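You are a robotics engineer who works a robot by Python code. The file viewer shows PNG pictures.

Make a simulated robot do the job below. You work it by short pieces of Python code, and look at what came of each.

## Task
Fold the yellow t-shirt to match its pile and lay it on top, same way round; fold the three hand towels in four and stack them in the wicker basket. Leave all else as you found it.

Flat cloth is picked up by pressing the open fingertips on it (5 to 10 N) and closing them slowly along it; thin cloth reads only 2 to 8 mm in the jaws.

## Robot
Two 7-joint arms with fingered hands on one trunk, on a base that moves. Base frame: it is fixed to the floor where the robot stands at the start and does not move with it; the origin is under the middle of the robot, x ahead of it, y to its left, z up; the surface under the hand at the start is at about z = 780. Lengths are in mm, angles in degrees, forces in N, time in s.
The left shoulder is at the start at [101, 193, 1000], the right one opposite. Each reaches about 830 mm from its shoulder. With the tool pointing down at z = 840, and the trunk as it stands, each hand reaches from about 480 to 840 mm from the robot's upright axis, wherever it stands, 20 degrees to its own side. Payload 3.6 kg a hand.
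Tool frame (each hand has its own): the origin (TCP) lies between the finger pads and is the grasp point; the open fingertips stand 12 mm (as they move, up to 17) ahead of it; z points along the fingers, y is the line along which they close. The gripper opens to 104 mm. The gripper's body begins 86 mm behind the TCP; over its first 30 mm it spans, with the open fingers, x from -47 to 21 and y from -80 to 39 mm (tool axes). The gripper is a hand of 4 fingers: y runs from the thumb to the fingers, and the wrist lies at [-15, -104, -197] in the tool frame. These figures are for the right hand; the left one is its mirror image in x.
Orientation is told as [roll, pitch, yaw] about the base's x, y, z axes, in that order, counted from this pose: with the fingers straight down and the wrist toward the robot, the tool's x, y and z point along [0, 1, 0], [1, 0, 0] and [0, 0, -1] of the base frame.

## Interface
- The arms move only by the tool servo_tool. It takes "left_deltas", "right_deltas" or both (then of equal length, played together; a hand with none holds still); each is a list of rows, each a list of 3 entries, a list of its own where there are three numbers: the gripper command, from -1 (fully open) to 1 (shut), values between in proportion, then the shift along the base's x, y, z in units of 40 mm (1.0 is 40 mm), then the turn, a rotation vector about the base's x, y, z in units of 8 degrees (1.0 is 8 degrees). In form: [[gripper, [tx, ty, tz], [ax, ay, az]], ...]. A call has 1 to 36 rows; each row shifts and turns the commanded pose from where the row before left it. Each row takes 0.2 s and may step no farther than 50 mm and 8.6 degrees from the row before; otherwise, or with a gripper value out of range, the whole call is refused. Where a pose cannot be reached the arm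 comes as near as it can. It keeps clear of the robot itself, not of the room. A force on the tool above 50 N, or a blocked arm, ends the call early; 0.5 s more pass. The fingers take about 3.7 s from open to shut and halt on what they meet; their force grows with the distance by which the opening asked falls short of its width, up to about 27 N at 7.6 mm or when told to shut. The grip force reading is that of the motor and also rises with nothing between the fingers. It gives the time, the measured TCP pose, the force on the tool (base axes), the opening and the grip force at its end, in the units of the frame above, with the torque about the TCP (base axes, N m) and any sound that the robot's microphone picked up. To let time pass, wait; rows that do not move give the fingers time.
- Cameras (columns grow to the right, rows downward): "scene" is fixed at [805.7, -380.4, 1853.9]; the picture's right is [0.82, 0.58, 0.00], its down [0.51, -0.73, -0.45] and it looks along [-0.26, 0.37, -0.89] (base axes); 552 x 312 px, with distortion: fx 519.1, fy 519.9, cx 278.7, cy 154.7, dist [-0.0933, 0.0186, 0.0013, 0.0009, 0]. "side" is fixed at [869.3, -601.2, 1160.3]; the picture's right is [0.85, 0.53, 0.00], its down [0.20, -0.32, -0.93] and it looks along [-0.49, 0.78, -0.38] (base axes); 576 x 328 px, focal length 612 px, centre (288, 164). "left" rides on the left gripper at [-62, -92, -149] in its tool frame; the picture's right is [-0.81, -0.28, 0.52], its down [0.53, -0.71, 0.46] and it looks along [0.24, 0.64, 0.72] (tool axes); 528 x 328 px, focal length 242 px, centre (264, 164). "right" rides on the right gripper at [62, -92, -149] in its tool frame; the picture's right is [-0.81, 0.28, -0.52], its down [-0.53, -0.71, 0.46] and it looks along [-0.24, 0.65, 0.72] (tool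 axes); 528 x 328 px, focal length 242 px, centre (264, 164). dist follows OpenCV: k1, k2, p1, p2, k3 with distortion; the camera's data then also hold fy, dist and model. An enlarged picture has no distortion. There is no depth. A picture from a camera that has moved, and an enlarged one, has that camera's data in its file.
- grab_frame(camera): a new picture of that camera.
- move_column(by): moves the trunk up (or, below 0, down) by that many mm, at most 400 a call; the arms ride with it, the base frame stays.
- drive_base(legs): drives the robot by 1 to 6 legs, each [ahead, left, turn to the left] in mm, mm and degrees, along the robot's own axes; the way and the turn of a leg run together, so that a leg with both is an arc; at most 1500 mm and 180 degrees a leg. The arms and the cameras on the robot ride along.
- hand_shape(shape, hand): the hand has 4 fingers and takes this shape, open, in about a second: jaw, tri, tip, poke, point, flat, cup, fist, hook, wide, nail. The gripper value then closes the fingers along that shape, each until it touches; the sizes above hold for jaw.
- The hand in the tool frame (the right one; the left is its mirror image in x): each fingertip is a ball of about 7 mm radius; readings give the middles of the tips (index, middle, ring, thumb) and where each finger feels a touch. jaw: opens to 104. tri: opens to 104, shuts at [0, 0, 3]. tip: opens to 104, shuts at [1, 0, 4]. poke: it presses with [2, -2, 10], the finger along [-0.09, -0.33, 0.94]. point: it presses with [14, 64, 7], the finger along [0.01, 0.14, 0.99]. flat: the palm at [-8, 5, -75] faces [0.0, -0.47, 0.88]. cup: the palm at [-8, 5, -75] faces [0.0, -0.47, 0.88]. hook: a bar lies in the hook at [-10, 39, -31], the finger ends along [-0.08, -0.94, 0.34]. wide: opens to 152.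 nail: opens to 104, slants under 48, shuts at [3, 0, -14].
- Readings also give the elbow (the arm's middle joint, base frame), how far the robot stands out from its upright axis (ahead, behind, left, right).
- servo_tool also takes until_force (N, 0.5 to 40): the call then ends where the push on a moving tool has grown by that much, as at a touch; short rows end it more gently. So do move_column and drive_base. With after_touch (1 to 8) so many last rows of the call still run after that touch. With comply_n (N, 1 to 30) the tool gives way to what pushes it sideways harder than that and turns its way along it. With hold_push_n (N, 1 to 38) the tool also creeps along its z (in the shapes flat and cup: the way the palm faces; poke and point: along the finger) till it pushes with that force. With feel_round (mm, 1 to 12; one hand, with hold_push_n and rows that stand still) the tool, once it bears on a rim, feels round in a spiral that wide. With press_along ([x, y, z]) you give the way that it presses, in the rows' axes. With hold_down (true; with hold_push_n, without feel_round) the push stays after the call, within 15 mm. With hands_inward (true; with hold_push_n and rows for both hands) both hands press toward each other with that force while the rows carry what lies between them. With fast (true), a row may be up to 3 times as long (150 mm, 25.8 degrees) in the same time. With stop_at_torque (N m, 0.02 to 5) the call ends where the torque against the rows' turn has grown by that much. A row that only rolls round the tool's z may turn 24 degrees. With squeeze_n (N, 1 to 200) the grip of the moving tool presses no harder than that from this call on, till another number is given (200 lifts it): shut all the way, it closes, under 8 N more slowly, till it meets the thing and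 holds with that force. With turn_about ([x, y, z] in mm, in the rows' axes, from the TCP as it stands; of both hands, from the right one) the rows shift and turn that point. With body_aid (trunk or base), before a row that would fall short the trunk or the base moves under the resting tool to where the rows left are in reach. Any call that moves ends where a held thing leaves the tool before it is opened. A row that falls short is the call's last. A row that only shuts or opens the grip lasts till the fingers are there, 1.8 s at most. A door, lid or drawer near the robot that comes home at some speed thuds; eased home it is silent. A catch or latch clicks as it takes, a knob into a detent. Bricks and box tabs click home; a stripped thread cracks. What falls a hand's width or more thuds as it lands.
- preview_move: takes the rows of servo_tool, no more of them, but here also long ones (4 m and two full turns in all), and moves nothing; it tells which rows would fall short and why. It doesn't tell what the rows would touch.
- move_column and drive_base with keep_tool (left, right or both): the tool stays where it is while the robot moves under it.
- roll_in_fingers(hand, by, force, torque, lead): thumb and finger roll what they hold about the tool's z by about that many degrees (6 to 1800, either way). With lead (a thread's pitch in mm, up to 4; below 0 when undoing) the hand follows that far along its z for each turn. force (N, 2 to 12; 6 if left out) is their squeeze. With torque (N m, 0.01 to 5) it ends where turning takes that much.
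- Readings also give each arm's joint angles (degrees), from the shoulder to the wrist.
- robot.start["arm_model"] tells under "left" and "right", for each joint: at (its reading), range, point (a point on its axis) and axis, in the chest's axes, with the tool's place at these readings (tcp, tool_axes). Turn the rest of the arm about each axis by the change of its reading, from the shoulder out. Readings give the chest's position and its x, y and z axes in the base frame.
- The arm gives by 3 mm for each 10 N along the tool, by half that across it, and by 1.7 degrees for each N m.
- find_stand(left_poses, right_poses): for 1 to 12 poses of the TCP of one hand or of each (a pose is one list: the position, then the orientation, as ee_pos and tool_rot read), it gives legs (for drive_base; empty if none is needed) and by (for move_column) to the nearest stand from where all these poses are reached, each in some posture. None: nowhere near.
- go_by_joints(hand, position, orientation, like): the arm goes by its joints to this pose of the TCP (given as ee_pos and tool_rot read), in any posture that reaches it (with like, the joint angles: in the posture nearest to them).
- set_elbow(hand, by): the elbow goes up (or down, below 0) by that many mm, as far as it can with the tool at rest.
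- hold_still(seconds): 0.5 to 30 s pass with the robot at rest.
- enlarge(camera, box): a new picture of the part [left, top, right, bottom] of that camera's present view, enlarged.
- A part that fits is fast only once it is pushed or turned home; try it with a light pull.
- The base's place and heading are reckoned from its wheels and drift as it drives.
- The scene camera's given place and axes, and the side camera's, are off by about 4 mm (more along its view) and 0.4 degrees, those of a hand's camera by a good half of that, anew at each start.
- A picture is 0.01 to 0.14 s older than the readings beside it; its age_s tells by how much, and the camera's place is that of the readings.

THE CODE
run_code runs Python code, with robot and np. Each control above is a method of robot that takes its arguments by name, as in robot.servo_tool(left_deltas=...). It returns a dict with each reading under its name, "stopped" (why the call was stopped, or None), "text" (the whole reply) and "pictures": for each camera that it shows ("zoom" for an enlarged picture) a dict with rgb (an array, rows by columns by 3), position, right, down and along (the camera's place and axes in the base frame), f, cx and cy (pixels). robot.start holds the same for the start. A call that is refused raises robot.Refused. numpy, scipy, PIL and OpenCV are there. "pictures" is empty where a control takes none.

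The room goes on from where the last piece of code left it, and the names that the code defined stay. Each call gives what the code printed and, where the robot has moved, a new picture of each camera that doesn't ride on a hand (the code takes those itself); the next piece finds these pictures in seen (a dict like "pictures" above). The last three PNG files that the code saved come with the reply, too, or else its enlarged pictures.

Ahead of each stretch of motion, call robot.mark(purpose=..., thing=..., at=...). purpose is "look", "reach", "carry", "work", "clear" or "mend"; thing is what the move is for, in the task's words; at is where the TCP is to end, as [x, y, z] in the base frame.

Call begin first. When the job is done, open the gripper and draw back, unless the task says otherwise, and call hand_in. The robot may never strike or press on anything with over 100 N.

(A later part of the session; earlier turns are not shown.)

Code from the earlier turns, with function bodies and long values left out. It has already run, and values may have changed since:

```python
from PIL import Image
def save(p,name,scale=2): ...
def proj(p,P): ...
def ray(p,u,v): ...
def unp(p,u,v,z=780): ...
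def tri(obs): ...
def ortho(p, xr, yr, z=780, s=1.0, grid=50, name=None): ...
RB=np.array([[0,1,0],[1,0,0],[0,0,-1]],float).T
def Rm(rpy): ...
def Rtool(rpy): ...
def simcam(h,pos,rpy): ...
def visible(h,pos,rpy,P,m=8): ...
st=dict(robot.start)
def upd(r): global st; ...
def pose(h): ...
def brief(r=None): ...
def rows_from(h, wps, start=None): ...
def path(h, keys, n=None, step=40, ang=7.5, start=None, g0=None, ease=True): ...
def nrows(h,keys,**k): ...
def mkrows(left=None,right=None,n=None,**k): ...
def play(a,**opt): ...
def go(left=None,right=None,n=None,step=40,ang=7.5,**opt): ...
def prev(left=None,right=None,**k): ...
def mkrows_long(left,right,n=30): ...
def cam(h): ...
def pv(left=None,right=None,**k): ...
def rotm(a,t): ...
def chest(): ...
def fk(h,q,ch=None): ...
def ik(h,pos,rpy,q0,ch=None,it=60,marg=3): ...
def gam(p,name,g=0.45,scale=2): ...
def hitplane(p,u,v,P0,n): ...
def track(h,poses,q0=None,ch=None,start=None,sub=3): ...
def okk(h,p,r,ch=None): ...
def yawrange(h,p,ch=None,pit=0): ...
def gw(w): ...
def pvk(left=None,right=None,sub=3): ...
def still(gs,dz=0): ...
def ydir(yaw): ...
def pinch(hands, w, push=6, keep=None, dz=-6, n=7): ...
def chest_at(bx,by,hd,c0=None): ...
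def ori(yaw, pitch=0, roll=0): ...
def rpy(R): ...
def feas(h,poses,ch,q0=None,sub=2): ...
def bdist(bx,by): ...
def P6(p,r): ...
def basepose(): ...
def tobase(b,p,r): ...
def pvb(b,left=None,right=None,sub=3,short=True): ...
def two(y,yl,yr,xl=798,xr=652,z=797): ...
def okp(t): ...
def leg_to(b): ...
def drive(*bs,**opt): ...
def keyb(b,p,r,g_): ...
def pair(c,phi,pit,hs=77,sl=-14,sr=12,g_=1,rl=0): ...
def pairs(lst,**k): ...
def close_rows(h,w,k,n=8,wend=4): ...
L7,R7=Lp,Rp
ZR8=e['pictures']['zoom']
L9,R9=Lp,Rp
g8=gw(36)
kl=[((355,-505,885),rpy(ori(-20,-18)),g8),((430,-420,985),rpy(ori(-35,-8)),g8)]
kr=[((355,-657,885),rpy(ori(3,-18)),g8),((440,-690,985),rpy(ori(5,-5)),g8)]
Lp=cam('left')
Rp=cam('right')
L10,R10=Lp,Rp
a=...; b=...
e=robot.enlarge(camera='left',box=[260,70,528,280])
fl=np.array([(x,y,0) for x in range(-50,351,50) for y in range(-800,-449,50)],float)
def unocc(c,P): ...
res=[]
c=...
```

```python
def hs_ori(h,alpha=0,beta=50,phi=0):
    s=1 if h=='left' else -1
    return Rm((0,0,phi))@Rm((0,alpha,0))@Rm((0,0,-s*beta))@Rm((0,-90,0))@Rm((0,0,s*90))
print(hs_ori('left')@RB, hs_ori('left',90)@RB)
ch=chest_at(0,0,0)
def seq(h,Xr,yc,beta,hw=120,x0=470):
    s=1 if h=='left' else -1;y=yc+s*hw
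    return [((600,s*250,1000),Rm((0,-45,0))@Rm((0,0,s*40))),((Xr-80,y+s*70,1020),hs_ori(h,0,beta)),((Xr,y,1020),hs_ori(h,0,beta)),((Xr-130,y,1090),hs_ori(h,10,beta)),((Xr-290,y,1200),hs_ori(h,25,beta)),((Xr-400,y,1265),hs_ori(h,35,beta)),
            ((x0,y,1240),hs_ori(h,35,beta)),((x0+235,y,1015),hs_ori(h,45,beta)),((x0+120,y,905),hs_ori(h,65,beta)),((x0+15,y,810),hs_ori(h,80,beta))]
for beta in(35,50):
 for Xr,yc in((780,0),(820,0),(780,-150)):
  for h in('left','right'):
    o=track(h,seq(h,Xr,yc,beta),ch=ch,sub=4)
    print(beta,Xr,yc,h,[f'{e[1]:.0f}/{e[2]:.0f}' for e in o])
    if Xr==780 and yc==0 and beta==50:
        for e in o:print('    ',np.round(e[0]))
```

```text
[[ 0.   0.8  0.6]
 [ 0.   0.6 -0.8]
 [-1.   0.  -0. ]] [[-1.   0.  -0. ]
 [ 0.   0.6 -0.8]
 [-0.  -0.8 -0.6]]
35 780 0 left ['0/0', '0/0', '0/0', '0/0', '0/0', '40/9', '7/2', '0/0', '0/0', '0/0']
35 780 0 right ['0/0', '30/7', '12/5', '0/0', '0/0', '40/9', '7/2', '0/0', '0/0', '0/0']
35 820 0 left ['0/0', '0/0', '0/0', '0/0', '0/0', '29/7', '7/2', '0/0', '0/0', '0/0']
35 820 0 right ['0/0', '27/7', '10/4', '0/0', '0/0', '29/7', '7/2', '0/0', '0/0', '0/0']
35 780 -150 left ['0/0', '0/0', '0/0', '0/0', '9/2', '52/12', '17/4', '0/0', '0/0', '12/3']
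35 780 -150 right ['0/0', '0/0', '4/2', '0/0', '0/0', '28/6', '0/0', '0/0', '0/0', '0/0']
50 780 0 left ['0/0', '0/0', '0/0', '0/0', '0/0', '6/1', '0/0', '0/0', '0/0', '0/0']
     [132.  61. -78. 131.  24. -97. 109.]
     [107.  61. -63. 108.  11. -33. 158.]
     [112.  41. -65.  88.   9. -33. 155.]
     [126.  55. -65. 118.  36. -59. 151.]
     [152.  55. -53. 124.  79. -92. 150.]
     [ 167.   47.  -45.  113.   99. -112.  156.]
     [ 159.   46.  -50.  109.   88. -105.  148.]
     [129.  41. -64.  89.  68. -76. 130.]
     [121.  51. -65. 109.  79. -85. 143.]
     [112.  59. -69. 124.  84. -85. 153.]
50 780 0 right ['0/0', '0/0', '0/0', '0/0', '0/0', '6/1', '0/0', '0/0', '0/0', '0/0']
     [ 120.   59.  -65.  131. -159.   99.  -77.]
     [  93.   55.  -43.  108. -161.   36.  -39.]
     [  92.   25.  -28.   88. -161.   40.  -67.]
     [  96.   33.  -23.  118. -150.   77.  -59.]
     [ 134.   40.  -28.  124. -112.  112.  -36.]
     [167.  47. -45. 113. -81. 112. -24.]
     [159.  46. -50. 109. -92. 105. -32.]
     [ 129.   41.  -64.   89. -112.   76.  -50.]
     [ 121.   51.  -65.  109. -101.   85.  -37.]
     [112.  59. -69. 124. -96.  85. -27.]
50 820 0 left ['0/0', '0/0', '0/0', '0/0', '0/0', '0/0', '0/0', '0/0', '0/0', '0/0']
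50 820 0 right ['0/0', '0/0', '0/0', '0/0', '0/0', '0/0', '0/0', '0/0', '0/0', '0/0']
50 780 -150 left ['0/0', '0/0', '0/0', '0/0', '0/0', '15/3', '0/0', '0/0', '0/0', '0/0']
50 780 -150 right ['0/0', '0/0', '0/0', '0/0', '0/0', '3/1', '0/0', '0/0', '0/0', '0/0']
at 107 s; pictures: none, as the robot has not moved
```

```python
res=[]
h='right';p0,r0=pose(h)
for x in(280,330,380,430):
    for y in(-690,-620,-550):
      for z in(960,1010):
        for yaw in(5,-20,-45,-70,-95):
          for pit in(-8,10,25):
            p=np.array([x,y,z]);r=rpy(ori(yaw,pit))
            v=(visible(h,p,r,fl)&unocc(simcam(h,p,r)['position'],fl)).mean()
            res.append((v-np.linalg.norm(p-p0)/1500-(abs(yaw+45)*0.3+abs(pit+8))/600,v,h,p,r))
res.sort(key=lambda a:-a[0]);c=0
for s_,v,h,p,r in res[:150]:
    q,ep,er=ik(h,p,r,st[h+'_joint angles'])
    if ep<2 and er<1:
        print(round(s_,2),round(v,2),h,p,np.round(r),pv(**{h:[(p,r,g8)]})[:90]);c+=1
        if c>7:break
```

```text
0.81 1.0 right [ 280 -690  960] [ 0. 25.  5.] every row is in reach
0.8 1.0 right [ 280 -620  960] [ 0. 25.  5.] every row is in reach
0.78 1.0 right [ 280 -550 1010] [ 0. 25.  5.] every row is in reach
0.78 1.0 right [ 280 -550  960] [ 0. 25.  5.] every row is in reach
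0.7 0.89 right [ 280 -620  960] [  0.  25. -20.] every row is in reach
0.7 0.86 right [ 280 -690 1010] [ 0. 10.  5.] every row is in reach
0.69 0.9 right [ 280 -550  960] [  0.  25. -20.] every row is in reach
0.67 0.83 right [ 280 -690  960] [ 0. 10.  5.] every row is in reach
at 107 s; pictures: scene, side
```

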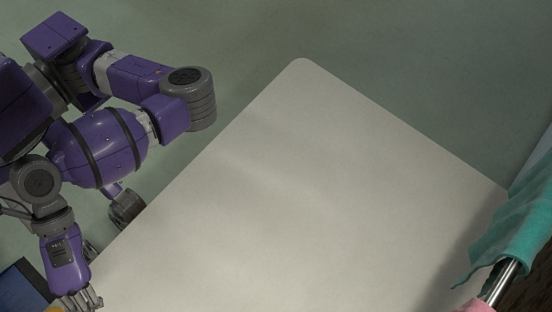

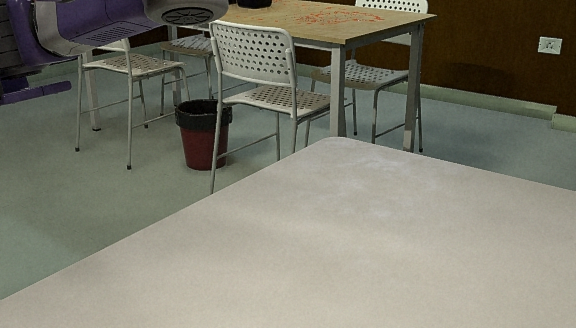

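```python
robot.mark(purpose='look',thing='floor beside the dustpan, before stepping to the towels',at=[280,-690,965])
go(right=[((280,-690,965),(0,25,0),gw(60))])
R11=cam('right');gam(R11,'a.png',0.7);ortho(R11,(-350,550),(-1000,-200),z=0,s=1,name='b.png')
```

```text
t 108.1 stopped None
  left [430.0, -420.3, 984.8] [-0.2, -8.0, -34.7] F [0.0, -0.3, -0.2] w 36.4 gf 0.1 el [390.0, -59.0, 1093.0] q [144.4, 17.8, -74.0, 113.1, 70.6, -87.0, 69.4]
  right [279.6, -690.4, 964.6] [-0.1, 24.9, -0.2] F [-0.3, -0.4, -0.5] w 59.5 gf 0.1 el [46.0, -784.0, 1019.0] q [134.7, 86.0, -58.7, 114.1, -77.7, 113.0, -156.3]
at 108 s; pictures: scene, side, a.png, b.png
```

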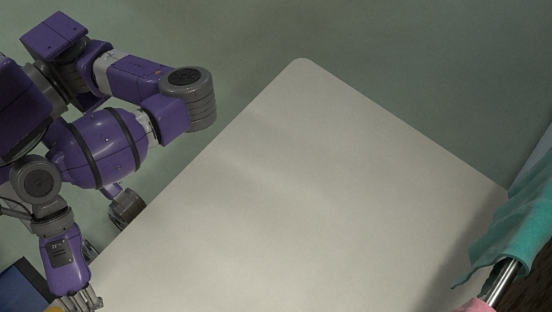

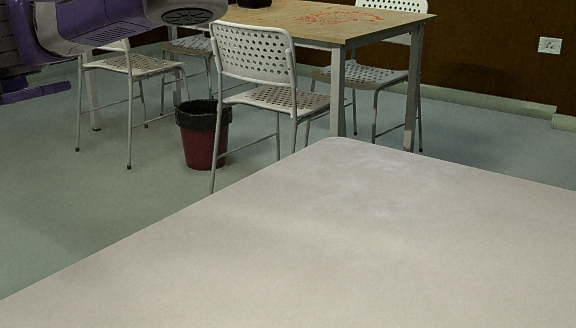

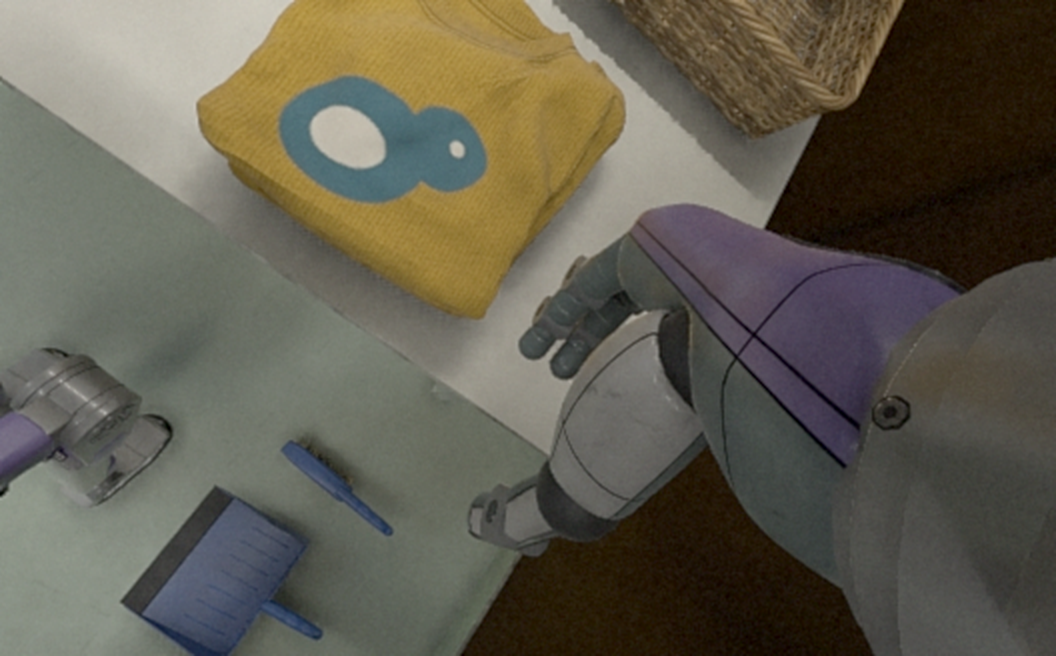

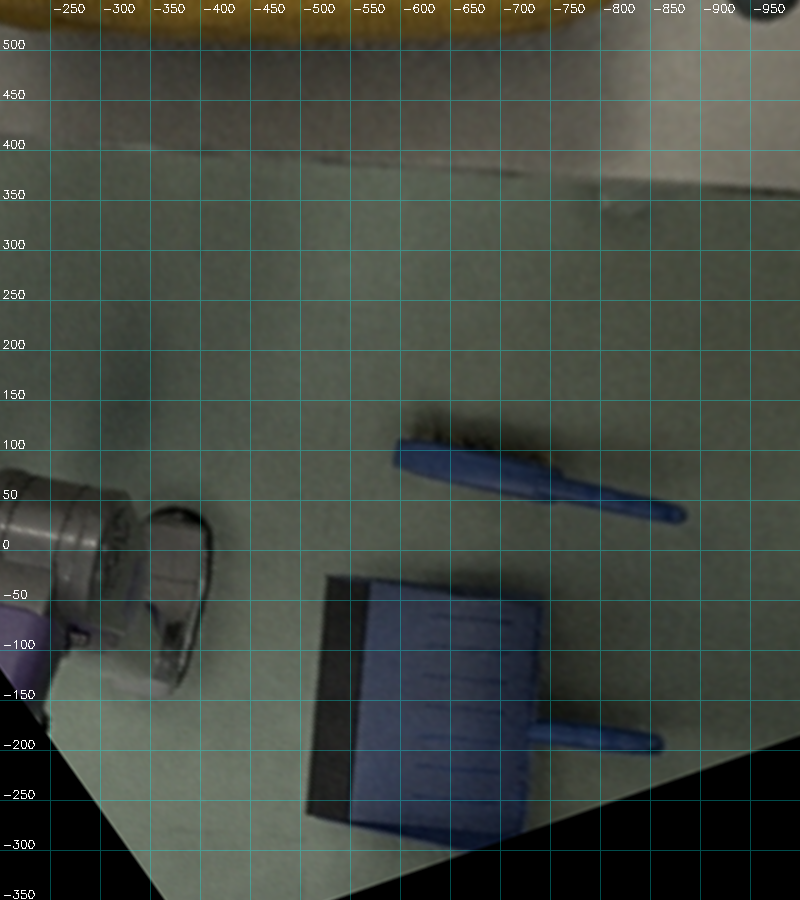

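```python
def tw(c,phi,al,hw,g_,beta=50,out=0,back=0):
    n=np.array([-np.sin(np.radians(phi)),np.cos(np.radians(phi)),0]);c=np.array(c,float)
    return (c+hw*n,rpy(hs_ori('left',al,beta,phi)),g_),(c-hw*n,rpy(hs_ori('right',al,beta,phi)),g_)
def tws(lst,hw=115,g_=1,beta=50):
    P=[tw(w[0],w[1],w[2],w[3] if len(w)>3 else hw,g_,beta) for w in lst];return [p[0] for p in P],[p[1] for p in P]
PS=(150,-380,-14)
pre=[((740,-590,1025),-4,0,210)]
for name,lst in(('pinch',pre+[((902,-607,1025),-4,0,110)]),
   ('pull',pre+[((902,-607,1025),-4,0,110),((780,-598,1120),-4,5),((660,-590,1270),-4,5),((570,-583,1375),-4,0)]),
   ('pull2',pre+[((902,-607,1025),-4,0,110),((780,-598,1120),-4,0),((660,-590,1270),-4,-5),((570,-583,1375),-4,-15)])):
    kl,kr=tws(lst)
    print(name,pvb(PS,kl,kr,short=False))
    for h,k in(('left',kl),('right',kr)):
        o=track(h,[(a[0],a[1]) for a in k],q0=st[h+'_joint angles'],ch=chest_at(*PS),sub=6);print('   ',h,[f'{e[1]:.0f}/{e[2]:.0f}' for e in o],np.round(o[-1][0]))
```

```text
pinch every row is in reach
    left ['0/0', '0/0'] [108.  30. -60.  94.  -2. -56. 155.]
    right ['0/0', '0/0'] [ 116.   41.  -66.   73. -130.   13.  -64.]
pull left hand would fall short: row 11, 12, 13, 14, 15 (row 11: the arm would meet the robot's body; short by 29.0 mm and 0.0 degrees; another posture of the arm reaches the last pose; with body_aid the robot looks for a place from which the rows are in reach)
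    left ['0/0', '0/0', '0/0', '0/0', '1/0'] [ 167.   21.  -49.  108.   48. -112.  150.]
    right ['0/0', '0/0', '0/0', '0/0', '0/0'] [158.  60. -46. 101. -97.  72. -63.]
pull2 left hand would fall short: row 11, 12, 13, 14, 15 (row 11: the arm would meet the robot's body; short by 12.0 mm and 0.0 degrees; the last pose is in reach with the trunk moved by -50.0 mm; with body_aid the robot looks for a place from which the rows are in reach)
    left ['0/0', '0/0', '0/0', '0/0', '0/0'] [ 155.   19.  -43.  119.   27. -111.  140.]
    right ['0/0', '0/0', '0/0', '0/0', '0/0'] [ 146.   66.  -42.  111. -108.   54.  -59.]
at 108 s; pictures: scene, side
```

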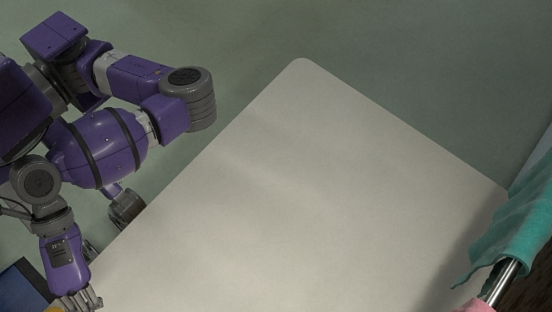

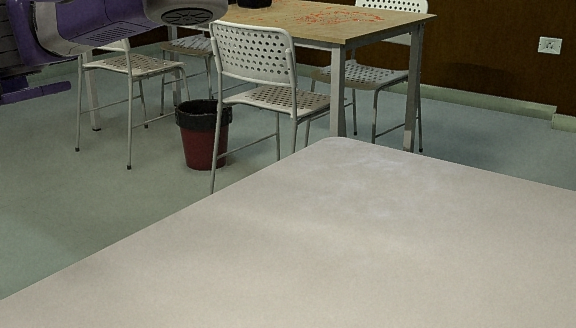

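```python
for PS in((140,-370,-20),(130,-370,-24),(120,-370,-20)):
  for end in(((570,-540,1375),-18,0),((590,-545,1385),-20,-10),((560,-530,1375),-20,-10)):
    lst=[((740,-590,1025),-6,0,210),((902,-607,1025),-4,0,110),((780,-595,1120),-6,0),((670,-570,1270),-12,0),end]
    print(PS,end,pvb(PS,*tws(lst)))
```

```text
(140, -370, -20) ((570, -540, 1375), -18, 0) every row is in reach
(140, -370, -20) ((590, -545, 1385), -20, -10) every row is in reach
(140, -370, -20) ((560, -530, 1375), -20, -10) every row is in reach
(130, -370, -24) ((570, -540, 1375), -18, 0) every row is in reach
(130, -370, -24) ((590, -545, 1385), -20, -10) every row is in reach
(130, -370, -24) ((560, -530, 1375), -20, -10) every row is in reach
(120, -370, -20) ((570, -540, 1375), -18, 0) every row is in reach
(120, -370, -20) ((590, -545, 1385), -20, -10) every row is in reach
(120, -370, -20) ((560, -530, 1375), -20, -10) every row is in reach
at 108 s; pictures: scene, side
```

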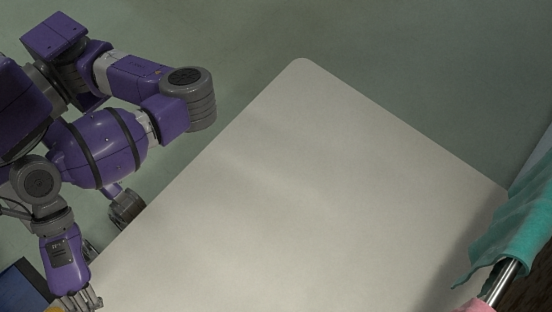

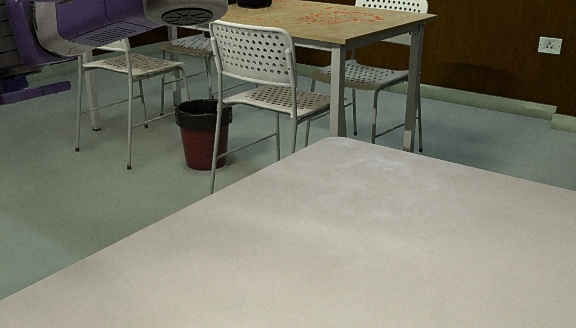

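```python
PS=(130,-370,-20);g9=gw(64)
kl,kr=tws([((775,-598,1025),-4,0,195)],g_=g9)
kl=[keyb(PS,*k) for k in kl];kr=[keyb(PS,*k) for k in kr]
print(kl,kr);t=pv(kl,kr);print(t)
if okp(t):
    robot.mark(purpose='reach',thing='purple hand towel',at=[902,-497,1022])
    go(left=kl,right=kr)
    r=drive(PS)
    Lp=cam('left');Rp=cam('right');gam(Lp,'a.png',0.8);gam(Rp,'b.png',0.8)
```

```text
[(array([ 616.8, -157.7, 1025. ]), (np.float64(-90.00000000000001), np.float64(0.0), np.float64(48.5)), -0.23076923076923084)] [(array([ 674.5, -543.5, 1025. ]), (np.float64(90.0), np.float64(0.0), np.float64(-31.500000000000018)), -0.23076923076923084)]
every row is in reach
t 111.9 stopped None
  left [617.2, -157.8, 1025.7] [-90.1, -0.1, 48.2] F [-0.2, -0.7, -2.1] w 61.8 gf 0.1 el [285.0, 144.0, 918.0] q [94.8, 59.2, -48.8, 129.8, 2.7, -67.7, 159.1]
  right [674.8, -543.6, 1026.1] [89.9, -0.5, -31.5] F [-0.4, 0.1, -0.3] w 63.9 gf 0.1 el [206.0, -737.0, 977.0] q [119.4, 55.8, -75.3, 86.2, -98.7, 7.0, -87.1]
t 117.8 stopped stopped in leg 1: the robot was blocked (the scanner: something stands in the base's way); the commanded pose is now the measured one
  left [730.9, -305.4, 1025.6] [-90.1, 0.0, 40.4] F [0.3, -0.7, -1.7] w 61.8 gf 0.0 el [443.0, 39.0, 918.0] q [94.8, 59.2, -48.9, 129.8, 2.7, -67.9, 159.1]
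  right [735.5, -695.9, 1025.8] [89.9, -0.4, -39.4] F [-0.5, 0.7, -0.9] w 63.9 gf 0.0 el [245.0, -824.0, 977.0] q [119.2, 55.9, -75.0, 86.3, -98.9, 7.2, -86.9]
base [69.6, -327.0, -15.4] [154.9, -347.7, 1011.6]
at 118 s; pictures: scene, side, a.png, b.png
```

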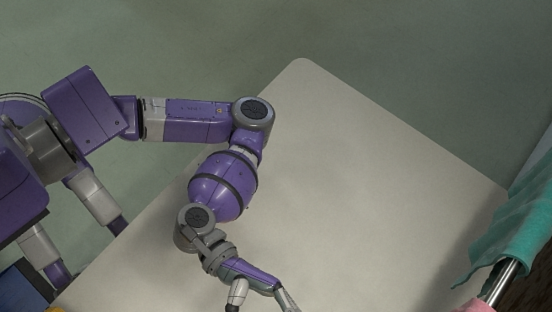

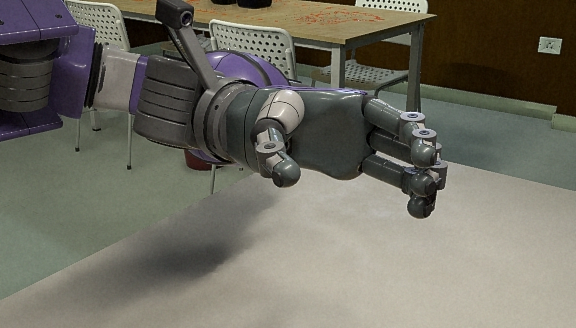

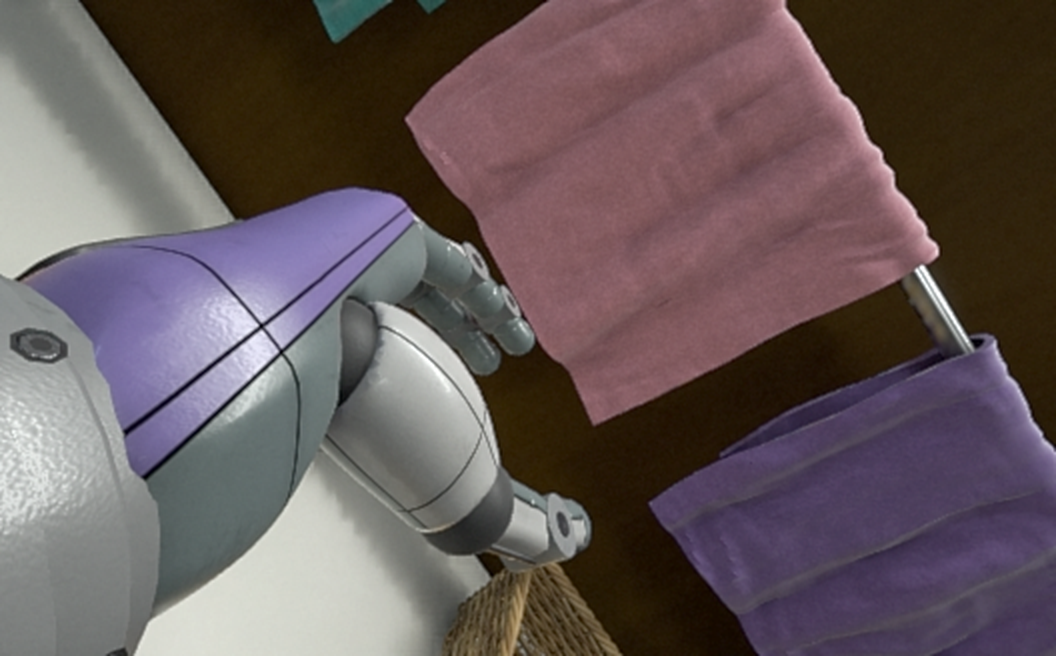

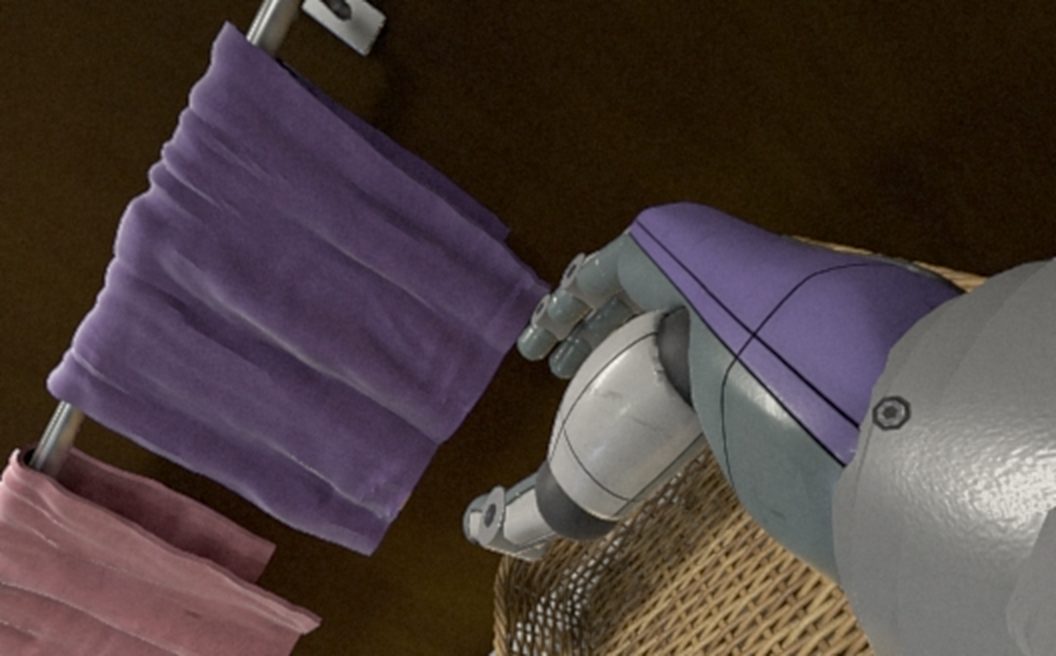

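```python
L12,R12=Lp,Rp
print(r['text'][:200]);print([l for l in r['text'].split('\n') if 'sound' in l.lower()])
print('purple BL',tri([(L12,650/2,502/2),(R12,372/2,555/2)]))
print('purple TL',tri([(L12,995/2,336/2),(R12,48/2,386/2)]))
print('pink BR',tri([(L12,594/2,425/2),(R12,320/2,622/2)]))
print('purple BR',tri([(R12,552/2,290/2),(L9,502/2,99/2),(R9,646/2,186/2),(L10,417/2,44/2),(R10,703/2,108/2)]))
print('purple back BR',hitplane(R12,510/2,231/2,(915,0,0),(1,0,0)),'back BL',hitplane(L12,720/2,455/2,(935,0,0),(1,0,0)))
print('pink back BR',tri([(R12,276/2,546/2),(ZR8,243/2,176/2)]))
print('pink BL',tri([(L12,406/2,120/2),(R7,385/2,247/2),(L7,525/2,348/2)]))
for PS in(tuple(basepose()),(130,-310,-22),(160,-305,-22),(160,-305,-28)):
    print(PS,pvb(PS,*tws([((780,-598,1025),-4,0,195),((902,-607,1025),-2,0,110),((780,-595,1120),-6,0),((670,-565,1270),-14,0),((570,-520,1375),-22,0)])))
```

```text
clock: 117.8
left_ee_pos: [730.9, -305.4, 1025.6]
left_tool_rot: [-90.1, 0.0, 40.4]
left_force: [0.3, -0.7, -1.7]
left_wrist_torque: [-0.09, -0.26, 0.05]
left_grip_width: 61.8
left_grip_force: 0.0
lef
[]
purple BL (array([ 912.8, -472.1,  996.1]), [1.0913169465253967, 1.0913169465250818])
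purple TL (array([ 914.8, -478.8, 1255.7]), [3.6852301454078535, 3.685230145407824])
pink BR (array([ 913.8, -392.7,  996.6]), [0.5868546804235899, 0.5868546804235986])
purple BR (array([ 887.3, -734.2, 1012.2]), [3.793097377822101, 4.818453417314125, 2.236897738236758, 4.630851546343185, 4.004611943484768])
purple back BR [ 915.  -749.  1051.3] back BL [ 935.  -477.1 1062.4]
pink back BR (array([ 944.8, -413.9, 1061.5]), [0.940930997678481, 0.9409309976787905])
pink BL (array([ 926.3, -130.2, 1013.1]), [5.313110424114421, 5.569610360209645, 2.414232153786055])
(np.float64(69.6), np.float64(-327.0), np.float64(-15.4)) right hand would fall short: row 6 (row 6: joint 7 at its end (1 is at the shoulder); short by 34.0 mm and 0.0 degrees)
(130, -310, -22) every row is in reach
(160, -305, -22) every row is in reach
(160, -305, -28) every row is in reach
at 118 s; pictures: scene, side
```

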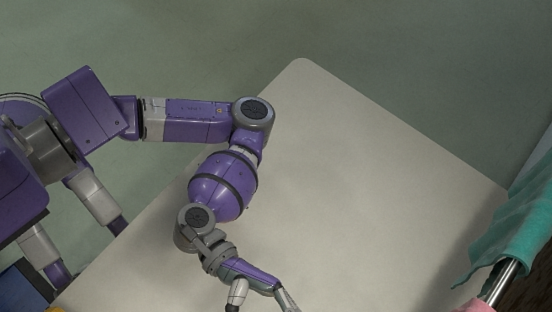

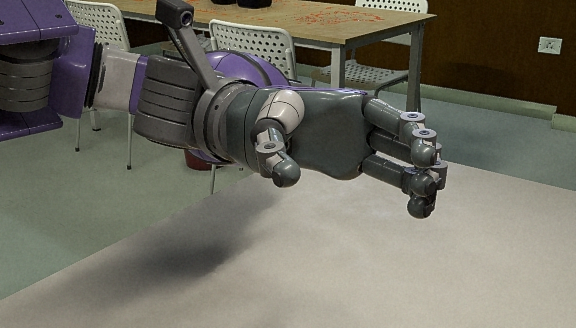

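```python
r=drive((132,-312,-22))
Lp=cam('left');Rp=cam('right');gam(Lp,'a.png',0.8);gam(Rp,'b.png',0.8)
```

```text
t 119.1 stopped None
  left [791.1, -364.7, 1025.3] [-90.1, 0.0, 34.0] F [0.1, -0.6, -1.8] w 61.8 gf 0.0 el [544.0, 10.0, 918.0] q [94.8, 59.2, -48.9, 129.8, 2.7, -67.9, 159.1]
  right [751.6, -753.3, 1025.5] [89.9, -0.3, -45.8] F [-0.1, 0.3, -0.6] w 63.9 gf 0.0 el [250.0, -825.0, 977.0] q [119.2, 55.9, -75.0, 86.3, -98.9, 7.2, -86.9]
base [131.2, -310.8, -22.1] [214.0, -341.7, 1011.6]
at 119 s; pictures: scene, side, a.png, b.png
```

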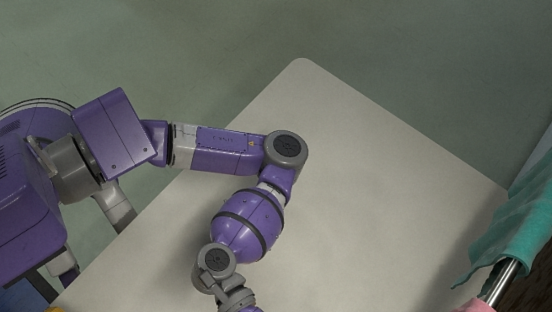

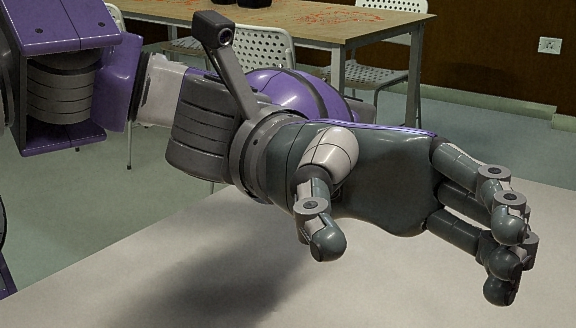

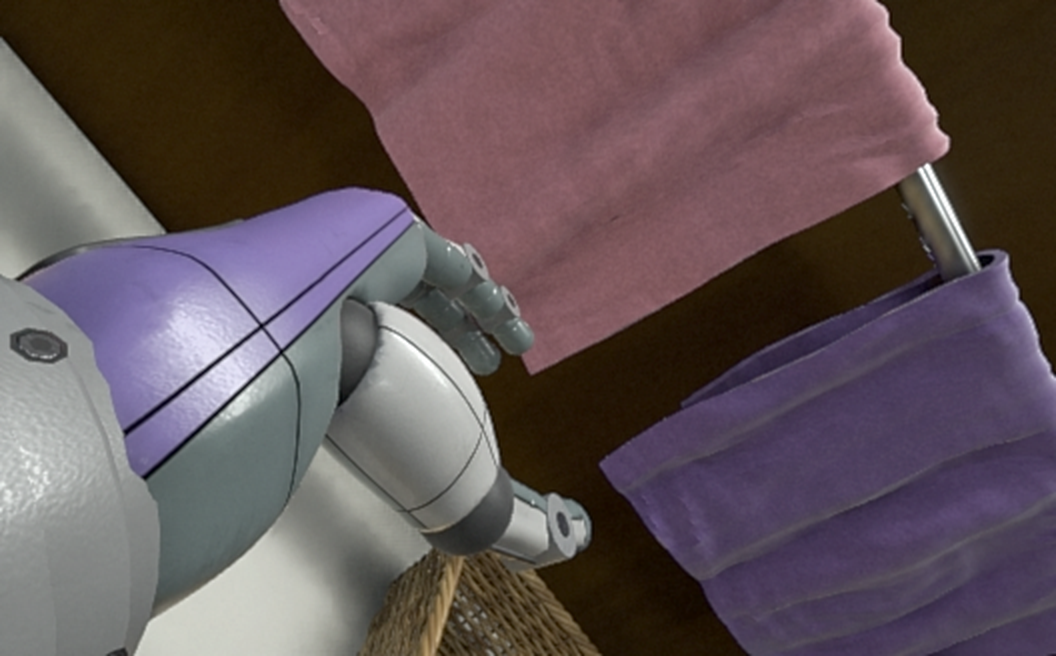

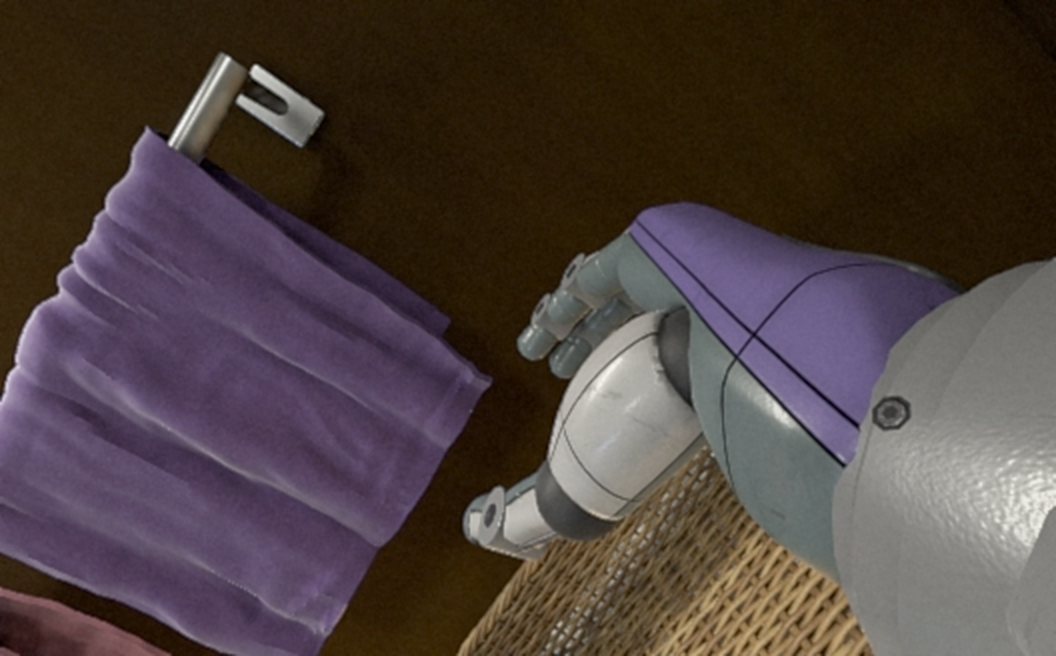

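```python
L13,R13=Lp,Rp
BL,e1=tri([(L13,599/2,464/2),(R12,372/2,555/2),(L12,650/2,502/2)])
BR,e2=tri([(R13,492/2,381/2),(L9,502/2,99/2),(L10,417/2,44/2),(R12,552/2,290/2)])
print(BL,e1,BR,e2)
def towel_grasp(h,C,phi=-3,beta=50,inset=22,up=22,back=0,g_=g9):
    s=1 if h=='left' else -1;n=np.array([-np.sin(np.radians(phi)),np.cos(np.radians(phi)),0])
    R=hs_ori(h,0,beta,phi);z=(R@RB)[:,2]
    return (np.array(C)-s*inset*n+[0,0,up]-back*z,rpy(R),g_)
kl=[towel_grasp('left',BL,back=85)];kr=[towel_grasp('right',BR,back=85)]
t=pv(kl+[towel_grasp('left',BL)],kr+[towel_grasp('right',BR)]);print(kl,kr,t)
if okp(t):
    go(left=kl,right=kr,step=30)
    Lp=cam('left');Rp=cam('right');gam(Lp,'a.png',0.8);gam(Rp,'b.png',0.8)
```

```text
[ 912.6 -472.2  995.9] [0.49683969796887845, 0.8507244888444351, 1.338377775644562] [ 888.9 -733.9 1012.6] [3.621268167635907, 4.291761391179986, 3.658020025426073, 4.465322252495]
[(array([ 860.3, -426.3, 1017.9]), (np.float64(-90.0), np.float64(0.0), np.float64(36.99999999999999)), -0.23076923076923084)] [(array([ 832.1, -774.1, 1034.6]), (np.float64(89.99999999999999), np.float64(-2.5444437451708134e-14), np.float64(-43.00000000000001)), -0.23076923076923084)] every row is in reach
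t 120.3 stopped None
  left [859.7, -426.8, 1018.0] [-90.0, -0.1, 37.0] F [-0.2, -0.4, -1.8] w 61.9 gf 0.0 el [580.0, -76.0, 892.0] q [98.4, 41.5, -50.4, 109.9, -3.9, -65.7, 153.2]
  right [832.3, -773.9, 1034.6] [89.9, 0.0, -42.9] F [-0.2, 0.8, -0.8] w 63.9 gf 0.1 el [351.0, -769.0, 953.0] q [114.7, 33.5, -51.9, 52.2, -64.4, 26.3, -141.1]
at 120 s; pictures: scene, side, a.png, b.png
```

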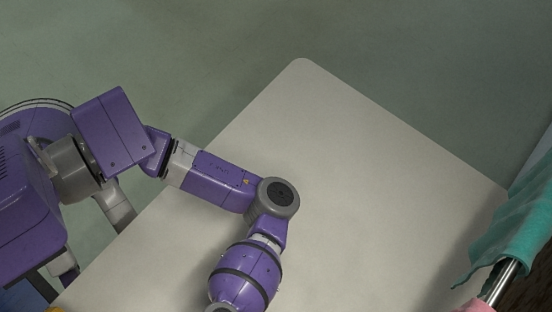

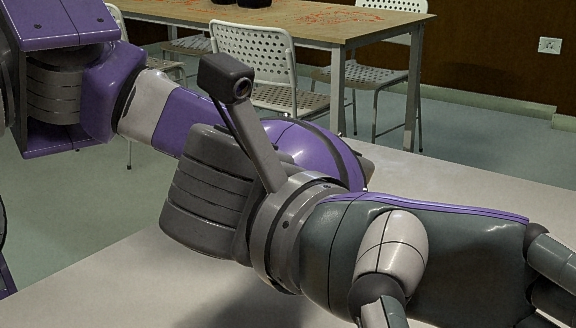

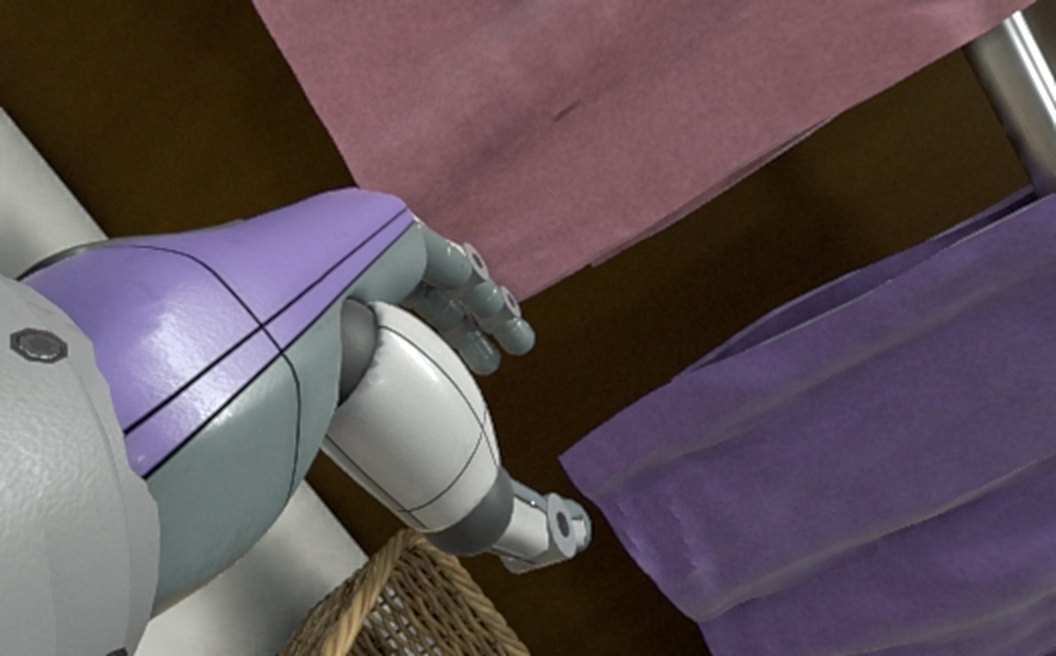

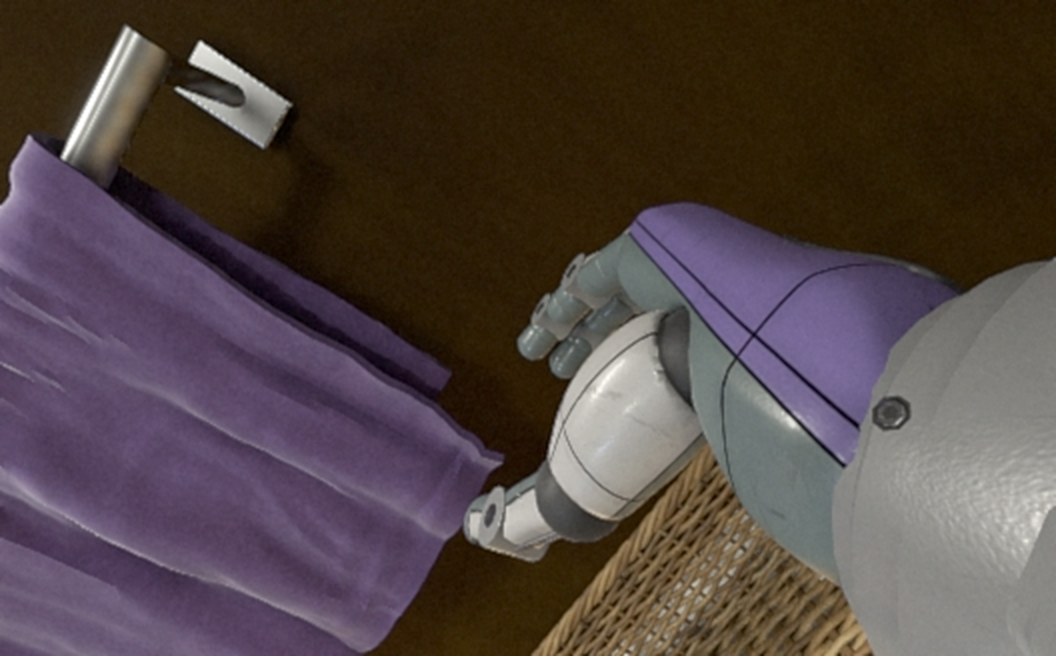

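```python
print(tri([(Lp,559/2,457/2),(L13,599/2,464/2),(R12,372/2,555/2)]))
print(tri([(Rp,503/2,458/2),(R13,492/2,381/2)]),tri([(Rp,503/2,458/2),(R13,492/2,381/2),(R12,552/2,290/2)]))
print('back BR',tri([(Rp,450/2,373/2),(R13,450/2,320/2),(R12,510/2,231/2)]))
print('rail end',tri([(Rp,145/2,38/2),(R13,234/2,60/2)]),'plate',tri([(Rp,292/2,103/2),(R13,326/2,113/2)]))
```

```text
(array([ 912.8, -472. ,  995.5]), [0.7601345101577799, 0.4127732936495989, 0.5098500743791257])
(array([ 894.4, -734.3, 1008.1]), [0.28763473968970127, 0.28763473968941267]) (array([ 898.3, -733.1, 1006.5]), [0.5784011477497324, 0.7396324618822506, 0.8247304677127946])
back BR (array([ 931.5, -749.1, 1050.2]), [0.5272928937645567, 0.58520479813824, 0.5886773692348056])
rail end (array([ 896.7, -811.4, 1234.4]), [0.2109522788207168, 0.21095227882069822]) plate (array([ 978.2, -824.2, 1206. ]), [0.4683175363836906, 0.4683175363838051])
at 120 s; pictures: none, as the robot has not moved
```

```python
BL=np.array([912.8,-472,995.7]);BR=np.array([896.5,-734,1007])
kl=[towel_grasp('left',BL,inset=24,up=22,g_=gw(50))];kr=[towel_grasp('right',BR,inset=24,up=20,g_=gw(50))]
t=pv(kl,kr);print(t)
if okp(t):
    go(left=kl,right=kr,step=18)
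    rows=still(list(np.linspace(gw(50),1,6)[1:])+[1,1])
    play({'left_deltas':rows,'right_deltas':rows});brief();print(st['left_fingertips'],st['right_fingertips'])
    Lp=cam('left');Rp=cam('right');gam(Lp,'a.png',0.8);gam(Rp,'b.png',0.8)
```

```text
every row is in reach
t 122.0 stopped None
  left [911.5, -494.9, 1017.5] [-89.9, -0.1, 37.0] F [-0.1, -0.9, -1.9] w 50.6 gf 0.0 el [596.0, -156.0, 896.0] q [103.6, 27.0, -51.7, 88.7, -8.3, -58.2, 151.2]
  right [897.3, -709.7, 1026.6] [89.9, 0.0, -43.1] F [-0.4, 0.4, -0.5] w 50.2 gf 0.1 el [410.0, -708.0, 966.0] q [118.3, 17.9, -51.0, 36.6, -65.7, 23.7, -147.2]
t 126.2 stopped None
  left [911.5, -495.3, 1017.5] [-89.9, 0.0, 37.0] F [-0.2, -0.5, -2.0] w 0.0 gf 27.0 el [596.0, -157.0, 896.0] q [103.5, 26.9, -51.6, 88.7, -8.4, -58.2, 151.1]
  right [897.2, -710.0, 1026.9] [89.9, 0.0, -43.1] F [-0.3, 0.4, -0.7] w 1.1 gf 27.0 el [410.0, -708.0, 966.0] q [118.3, 18.0, -51.1, 36.7, -65.7, 23.7, -147.0]
[[-5.6, 2.9, 4.0], [11.4, 1.2, 4.0], [27.8, 0.6, 1.1], [-0.6, -7.3, 3.8]] [[7.1, 9.0, 4.6], [-10.8, 7.1, 3.1], [-28.2, 2.2, 0.4], [0.1, -1.7, -0.2]]
at 126 s; pictures: scene, side, a.png, b.png
```

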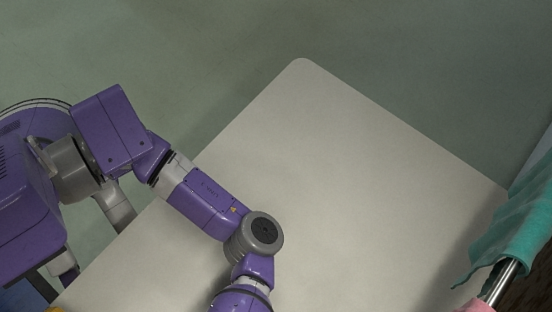

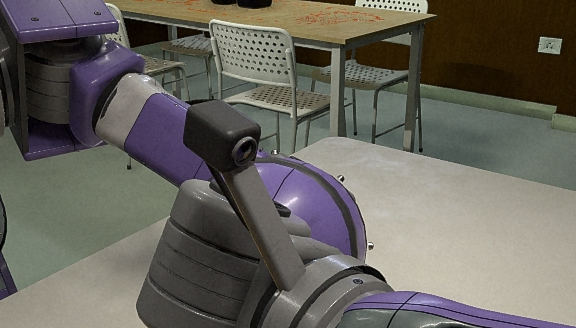

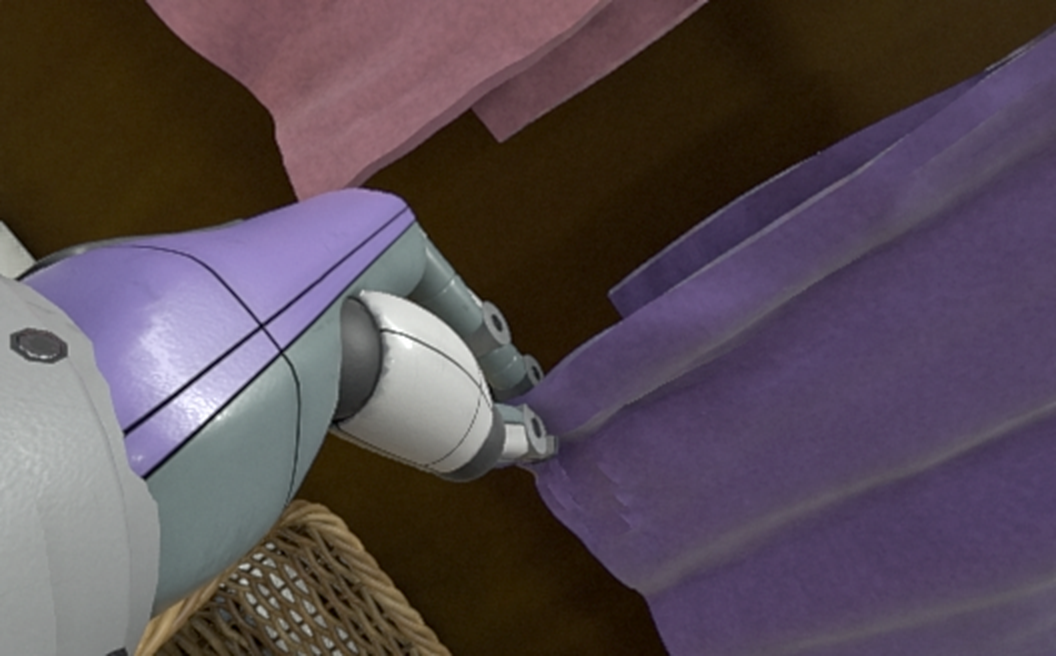

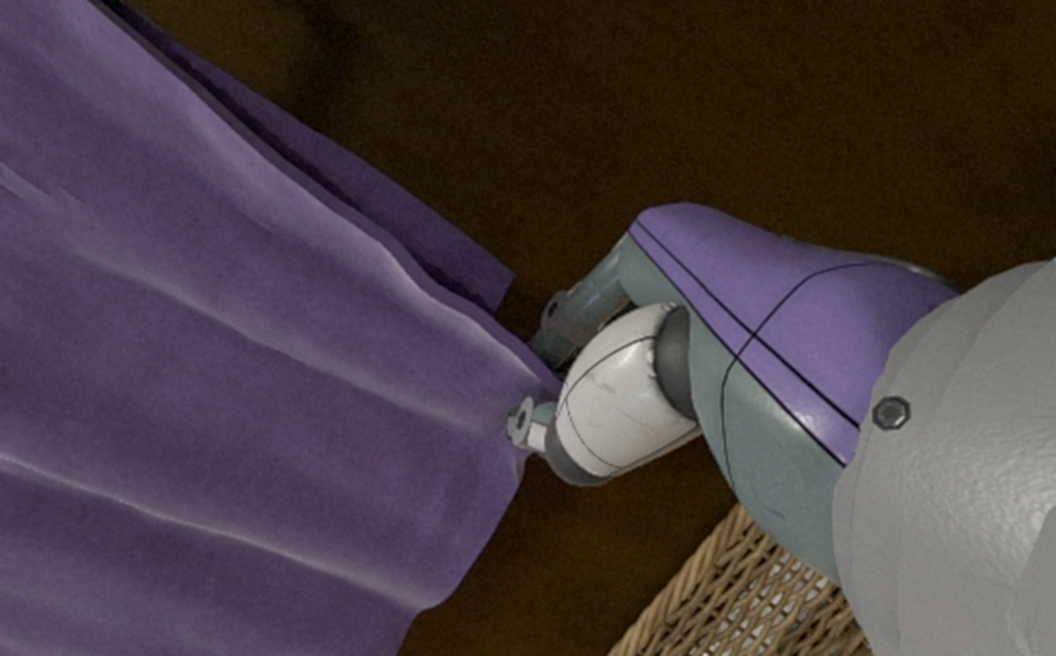

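```python
robot.mark(purpose='carry',thing='purple hand towel',at=[570,-410,1375])
kl,kr=tws([((840,-599,1045),-5,0,111),((745,-590,1150),-8,0,116)])
t=pv(kl,kr);print(t)
if okp(t):
    go(left=kl,right=kr,step=20)
    Lp=cam('left');Rp=cam('right');gam(Lp,'a.png',0.8);gam(Rp,'b.png',0.8)
```

```text
every row is in reach
t 129.2 stopped None
  left [760.9, -476.0, 1150.3] [-89.9, 0.2, 32.0] F [-0.1, -2.8, -2.1] w 0.0 gf 27.4 el [609.0, -146.0, 951.0] q [114.0, 29.6, -44.7, 118.2, 9.4, -87.9, 140.7]
  right [728.7, -704.9, 1150.4] [90.2, 0.1, -48.1] F [-0.1, 2.5, -0.5] w 0.8 gf 26.8 el [259.0, -823.0, 1011.0] q [127.8, 54.1, -64.4, 95.9, -120.6, 29.3, -60.1]
at 129 s; pictures: scene, side, a.png, b.png
```

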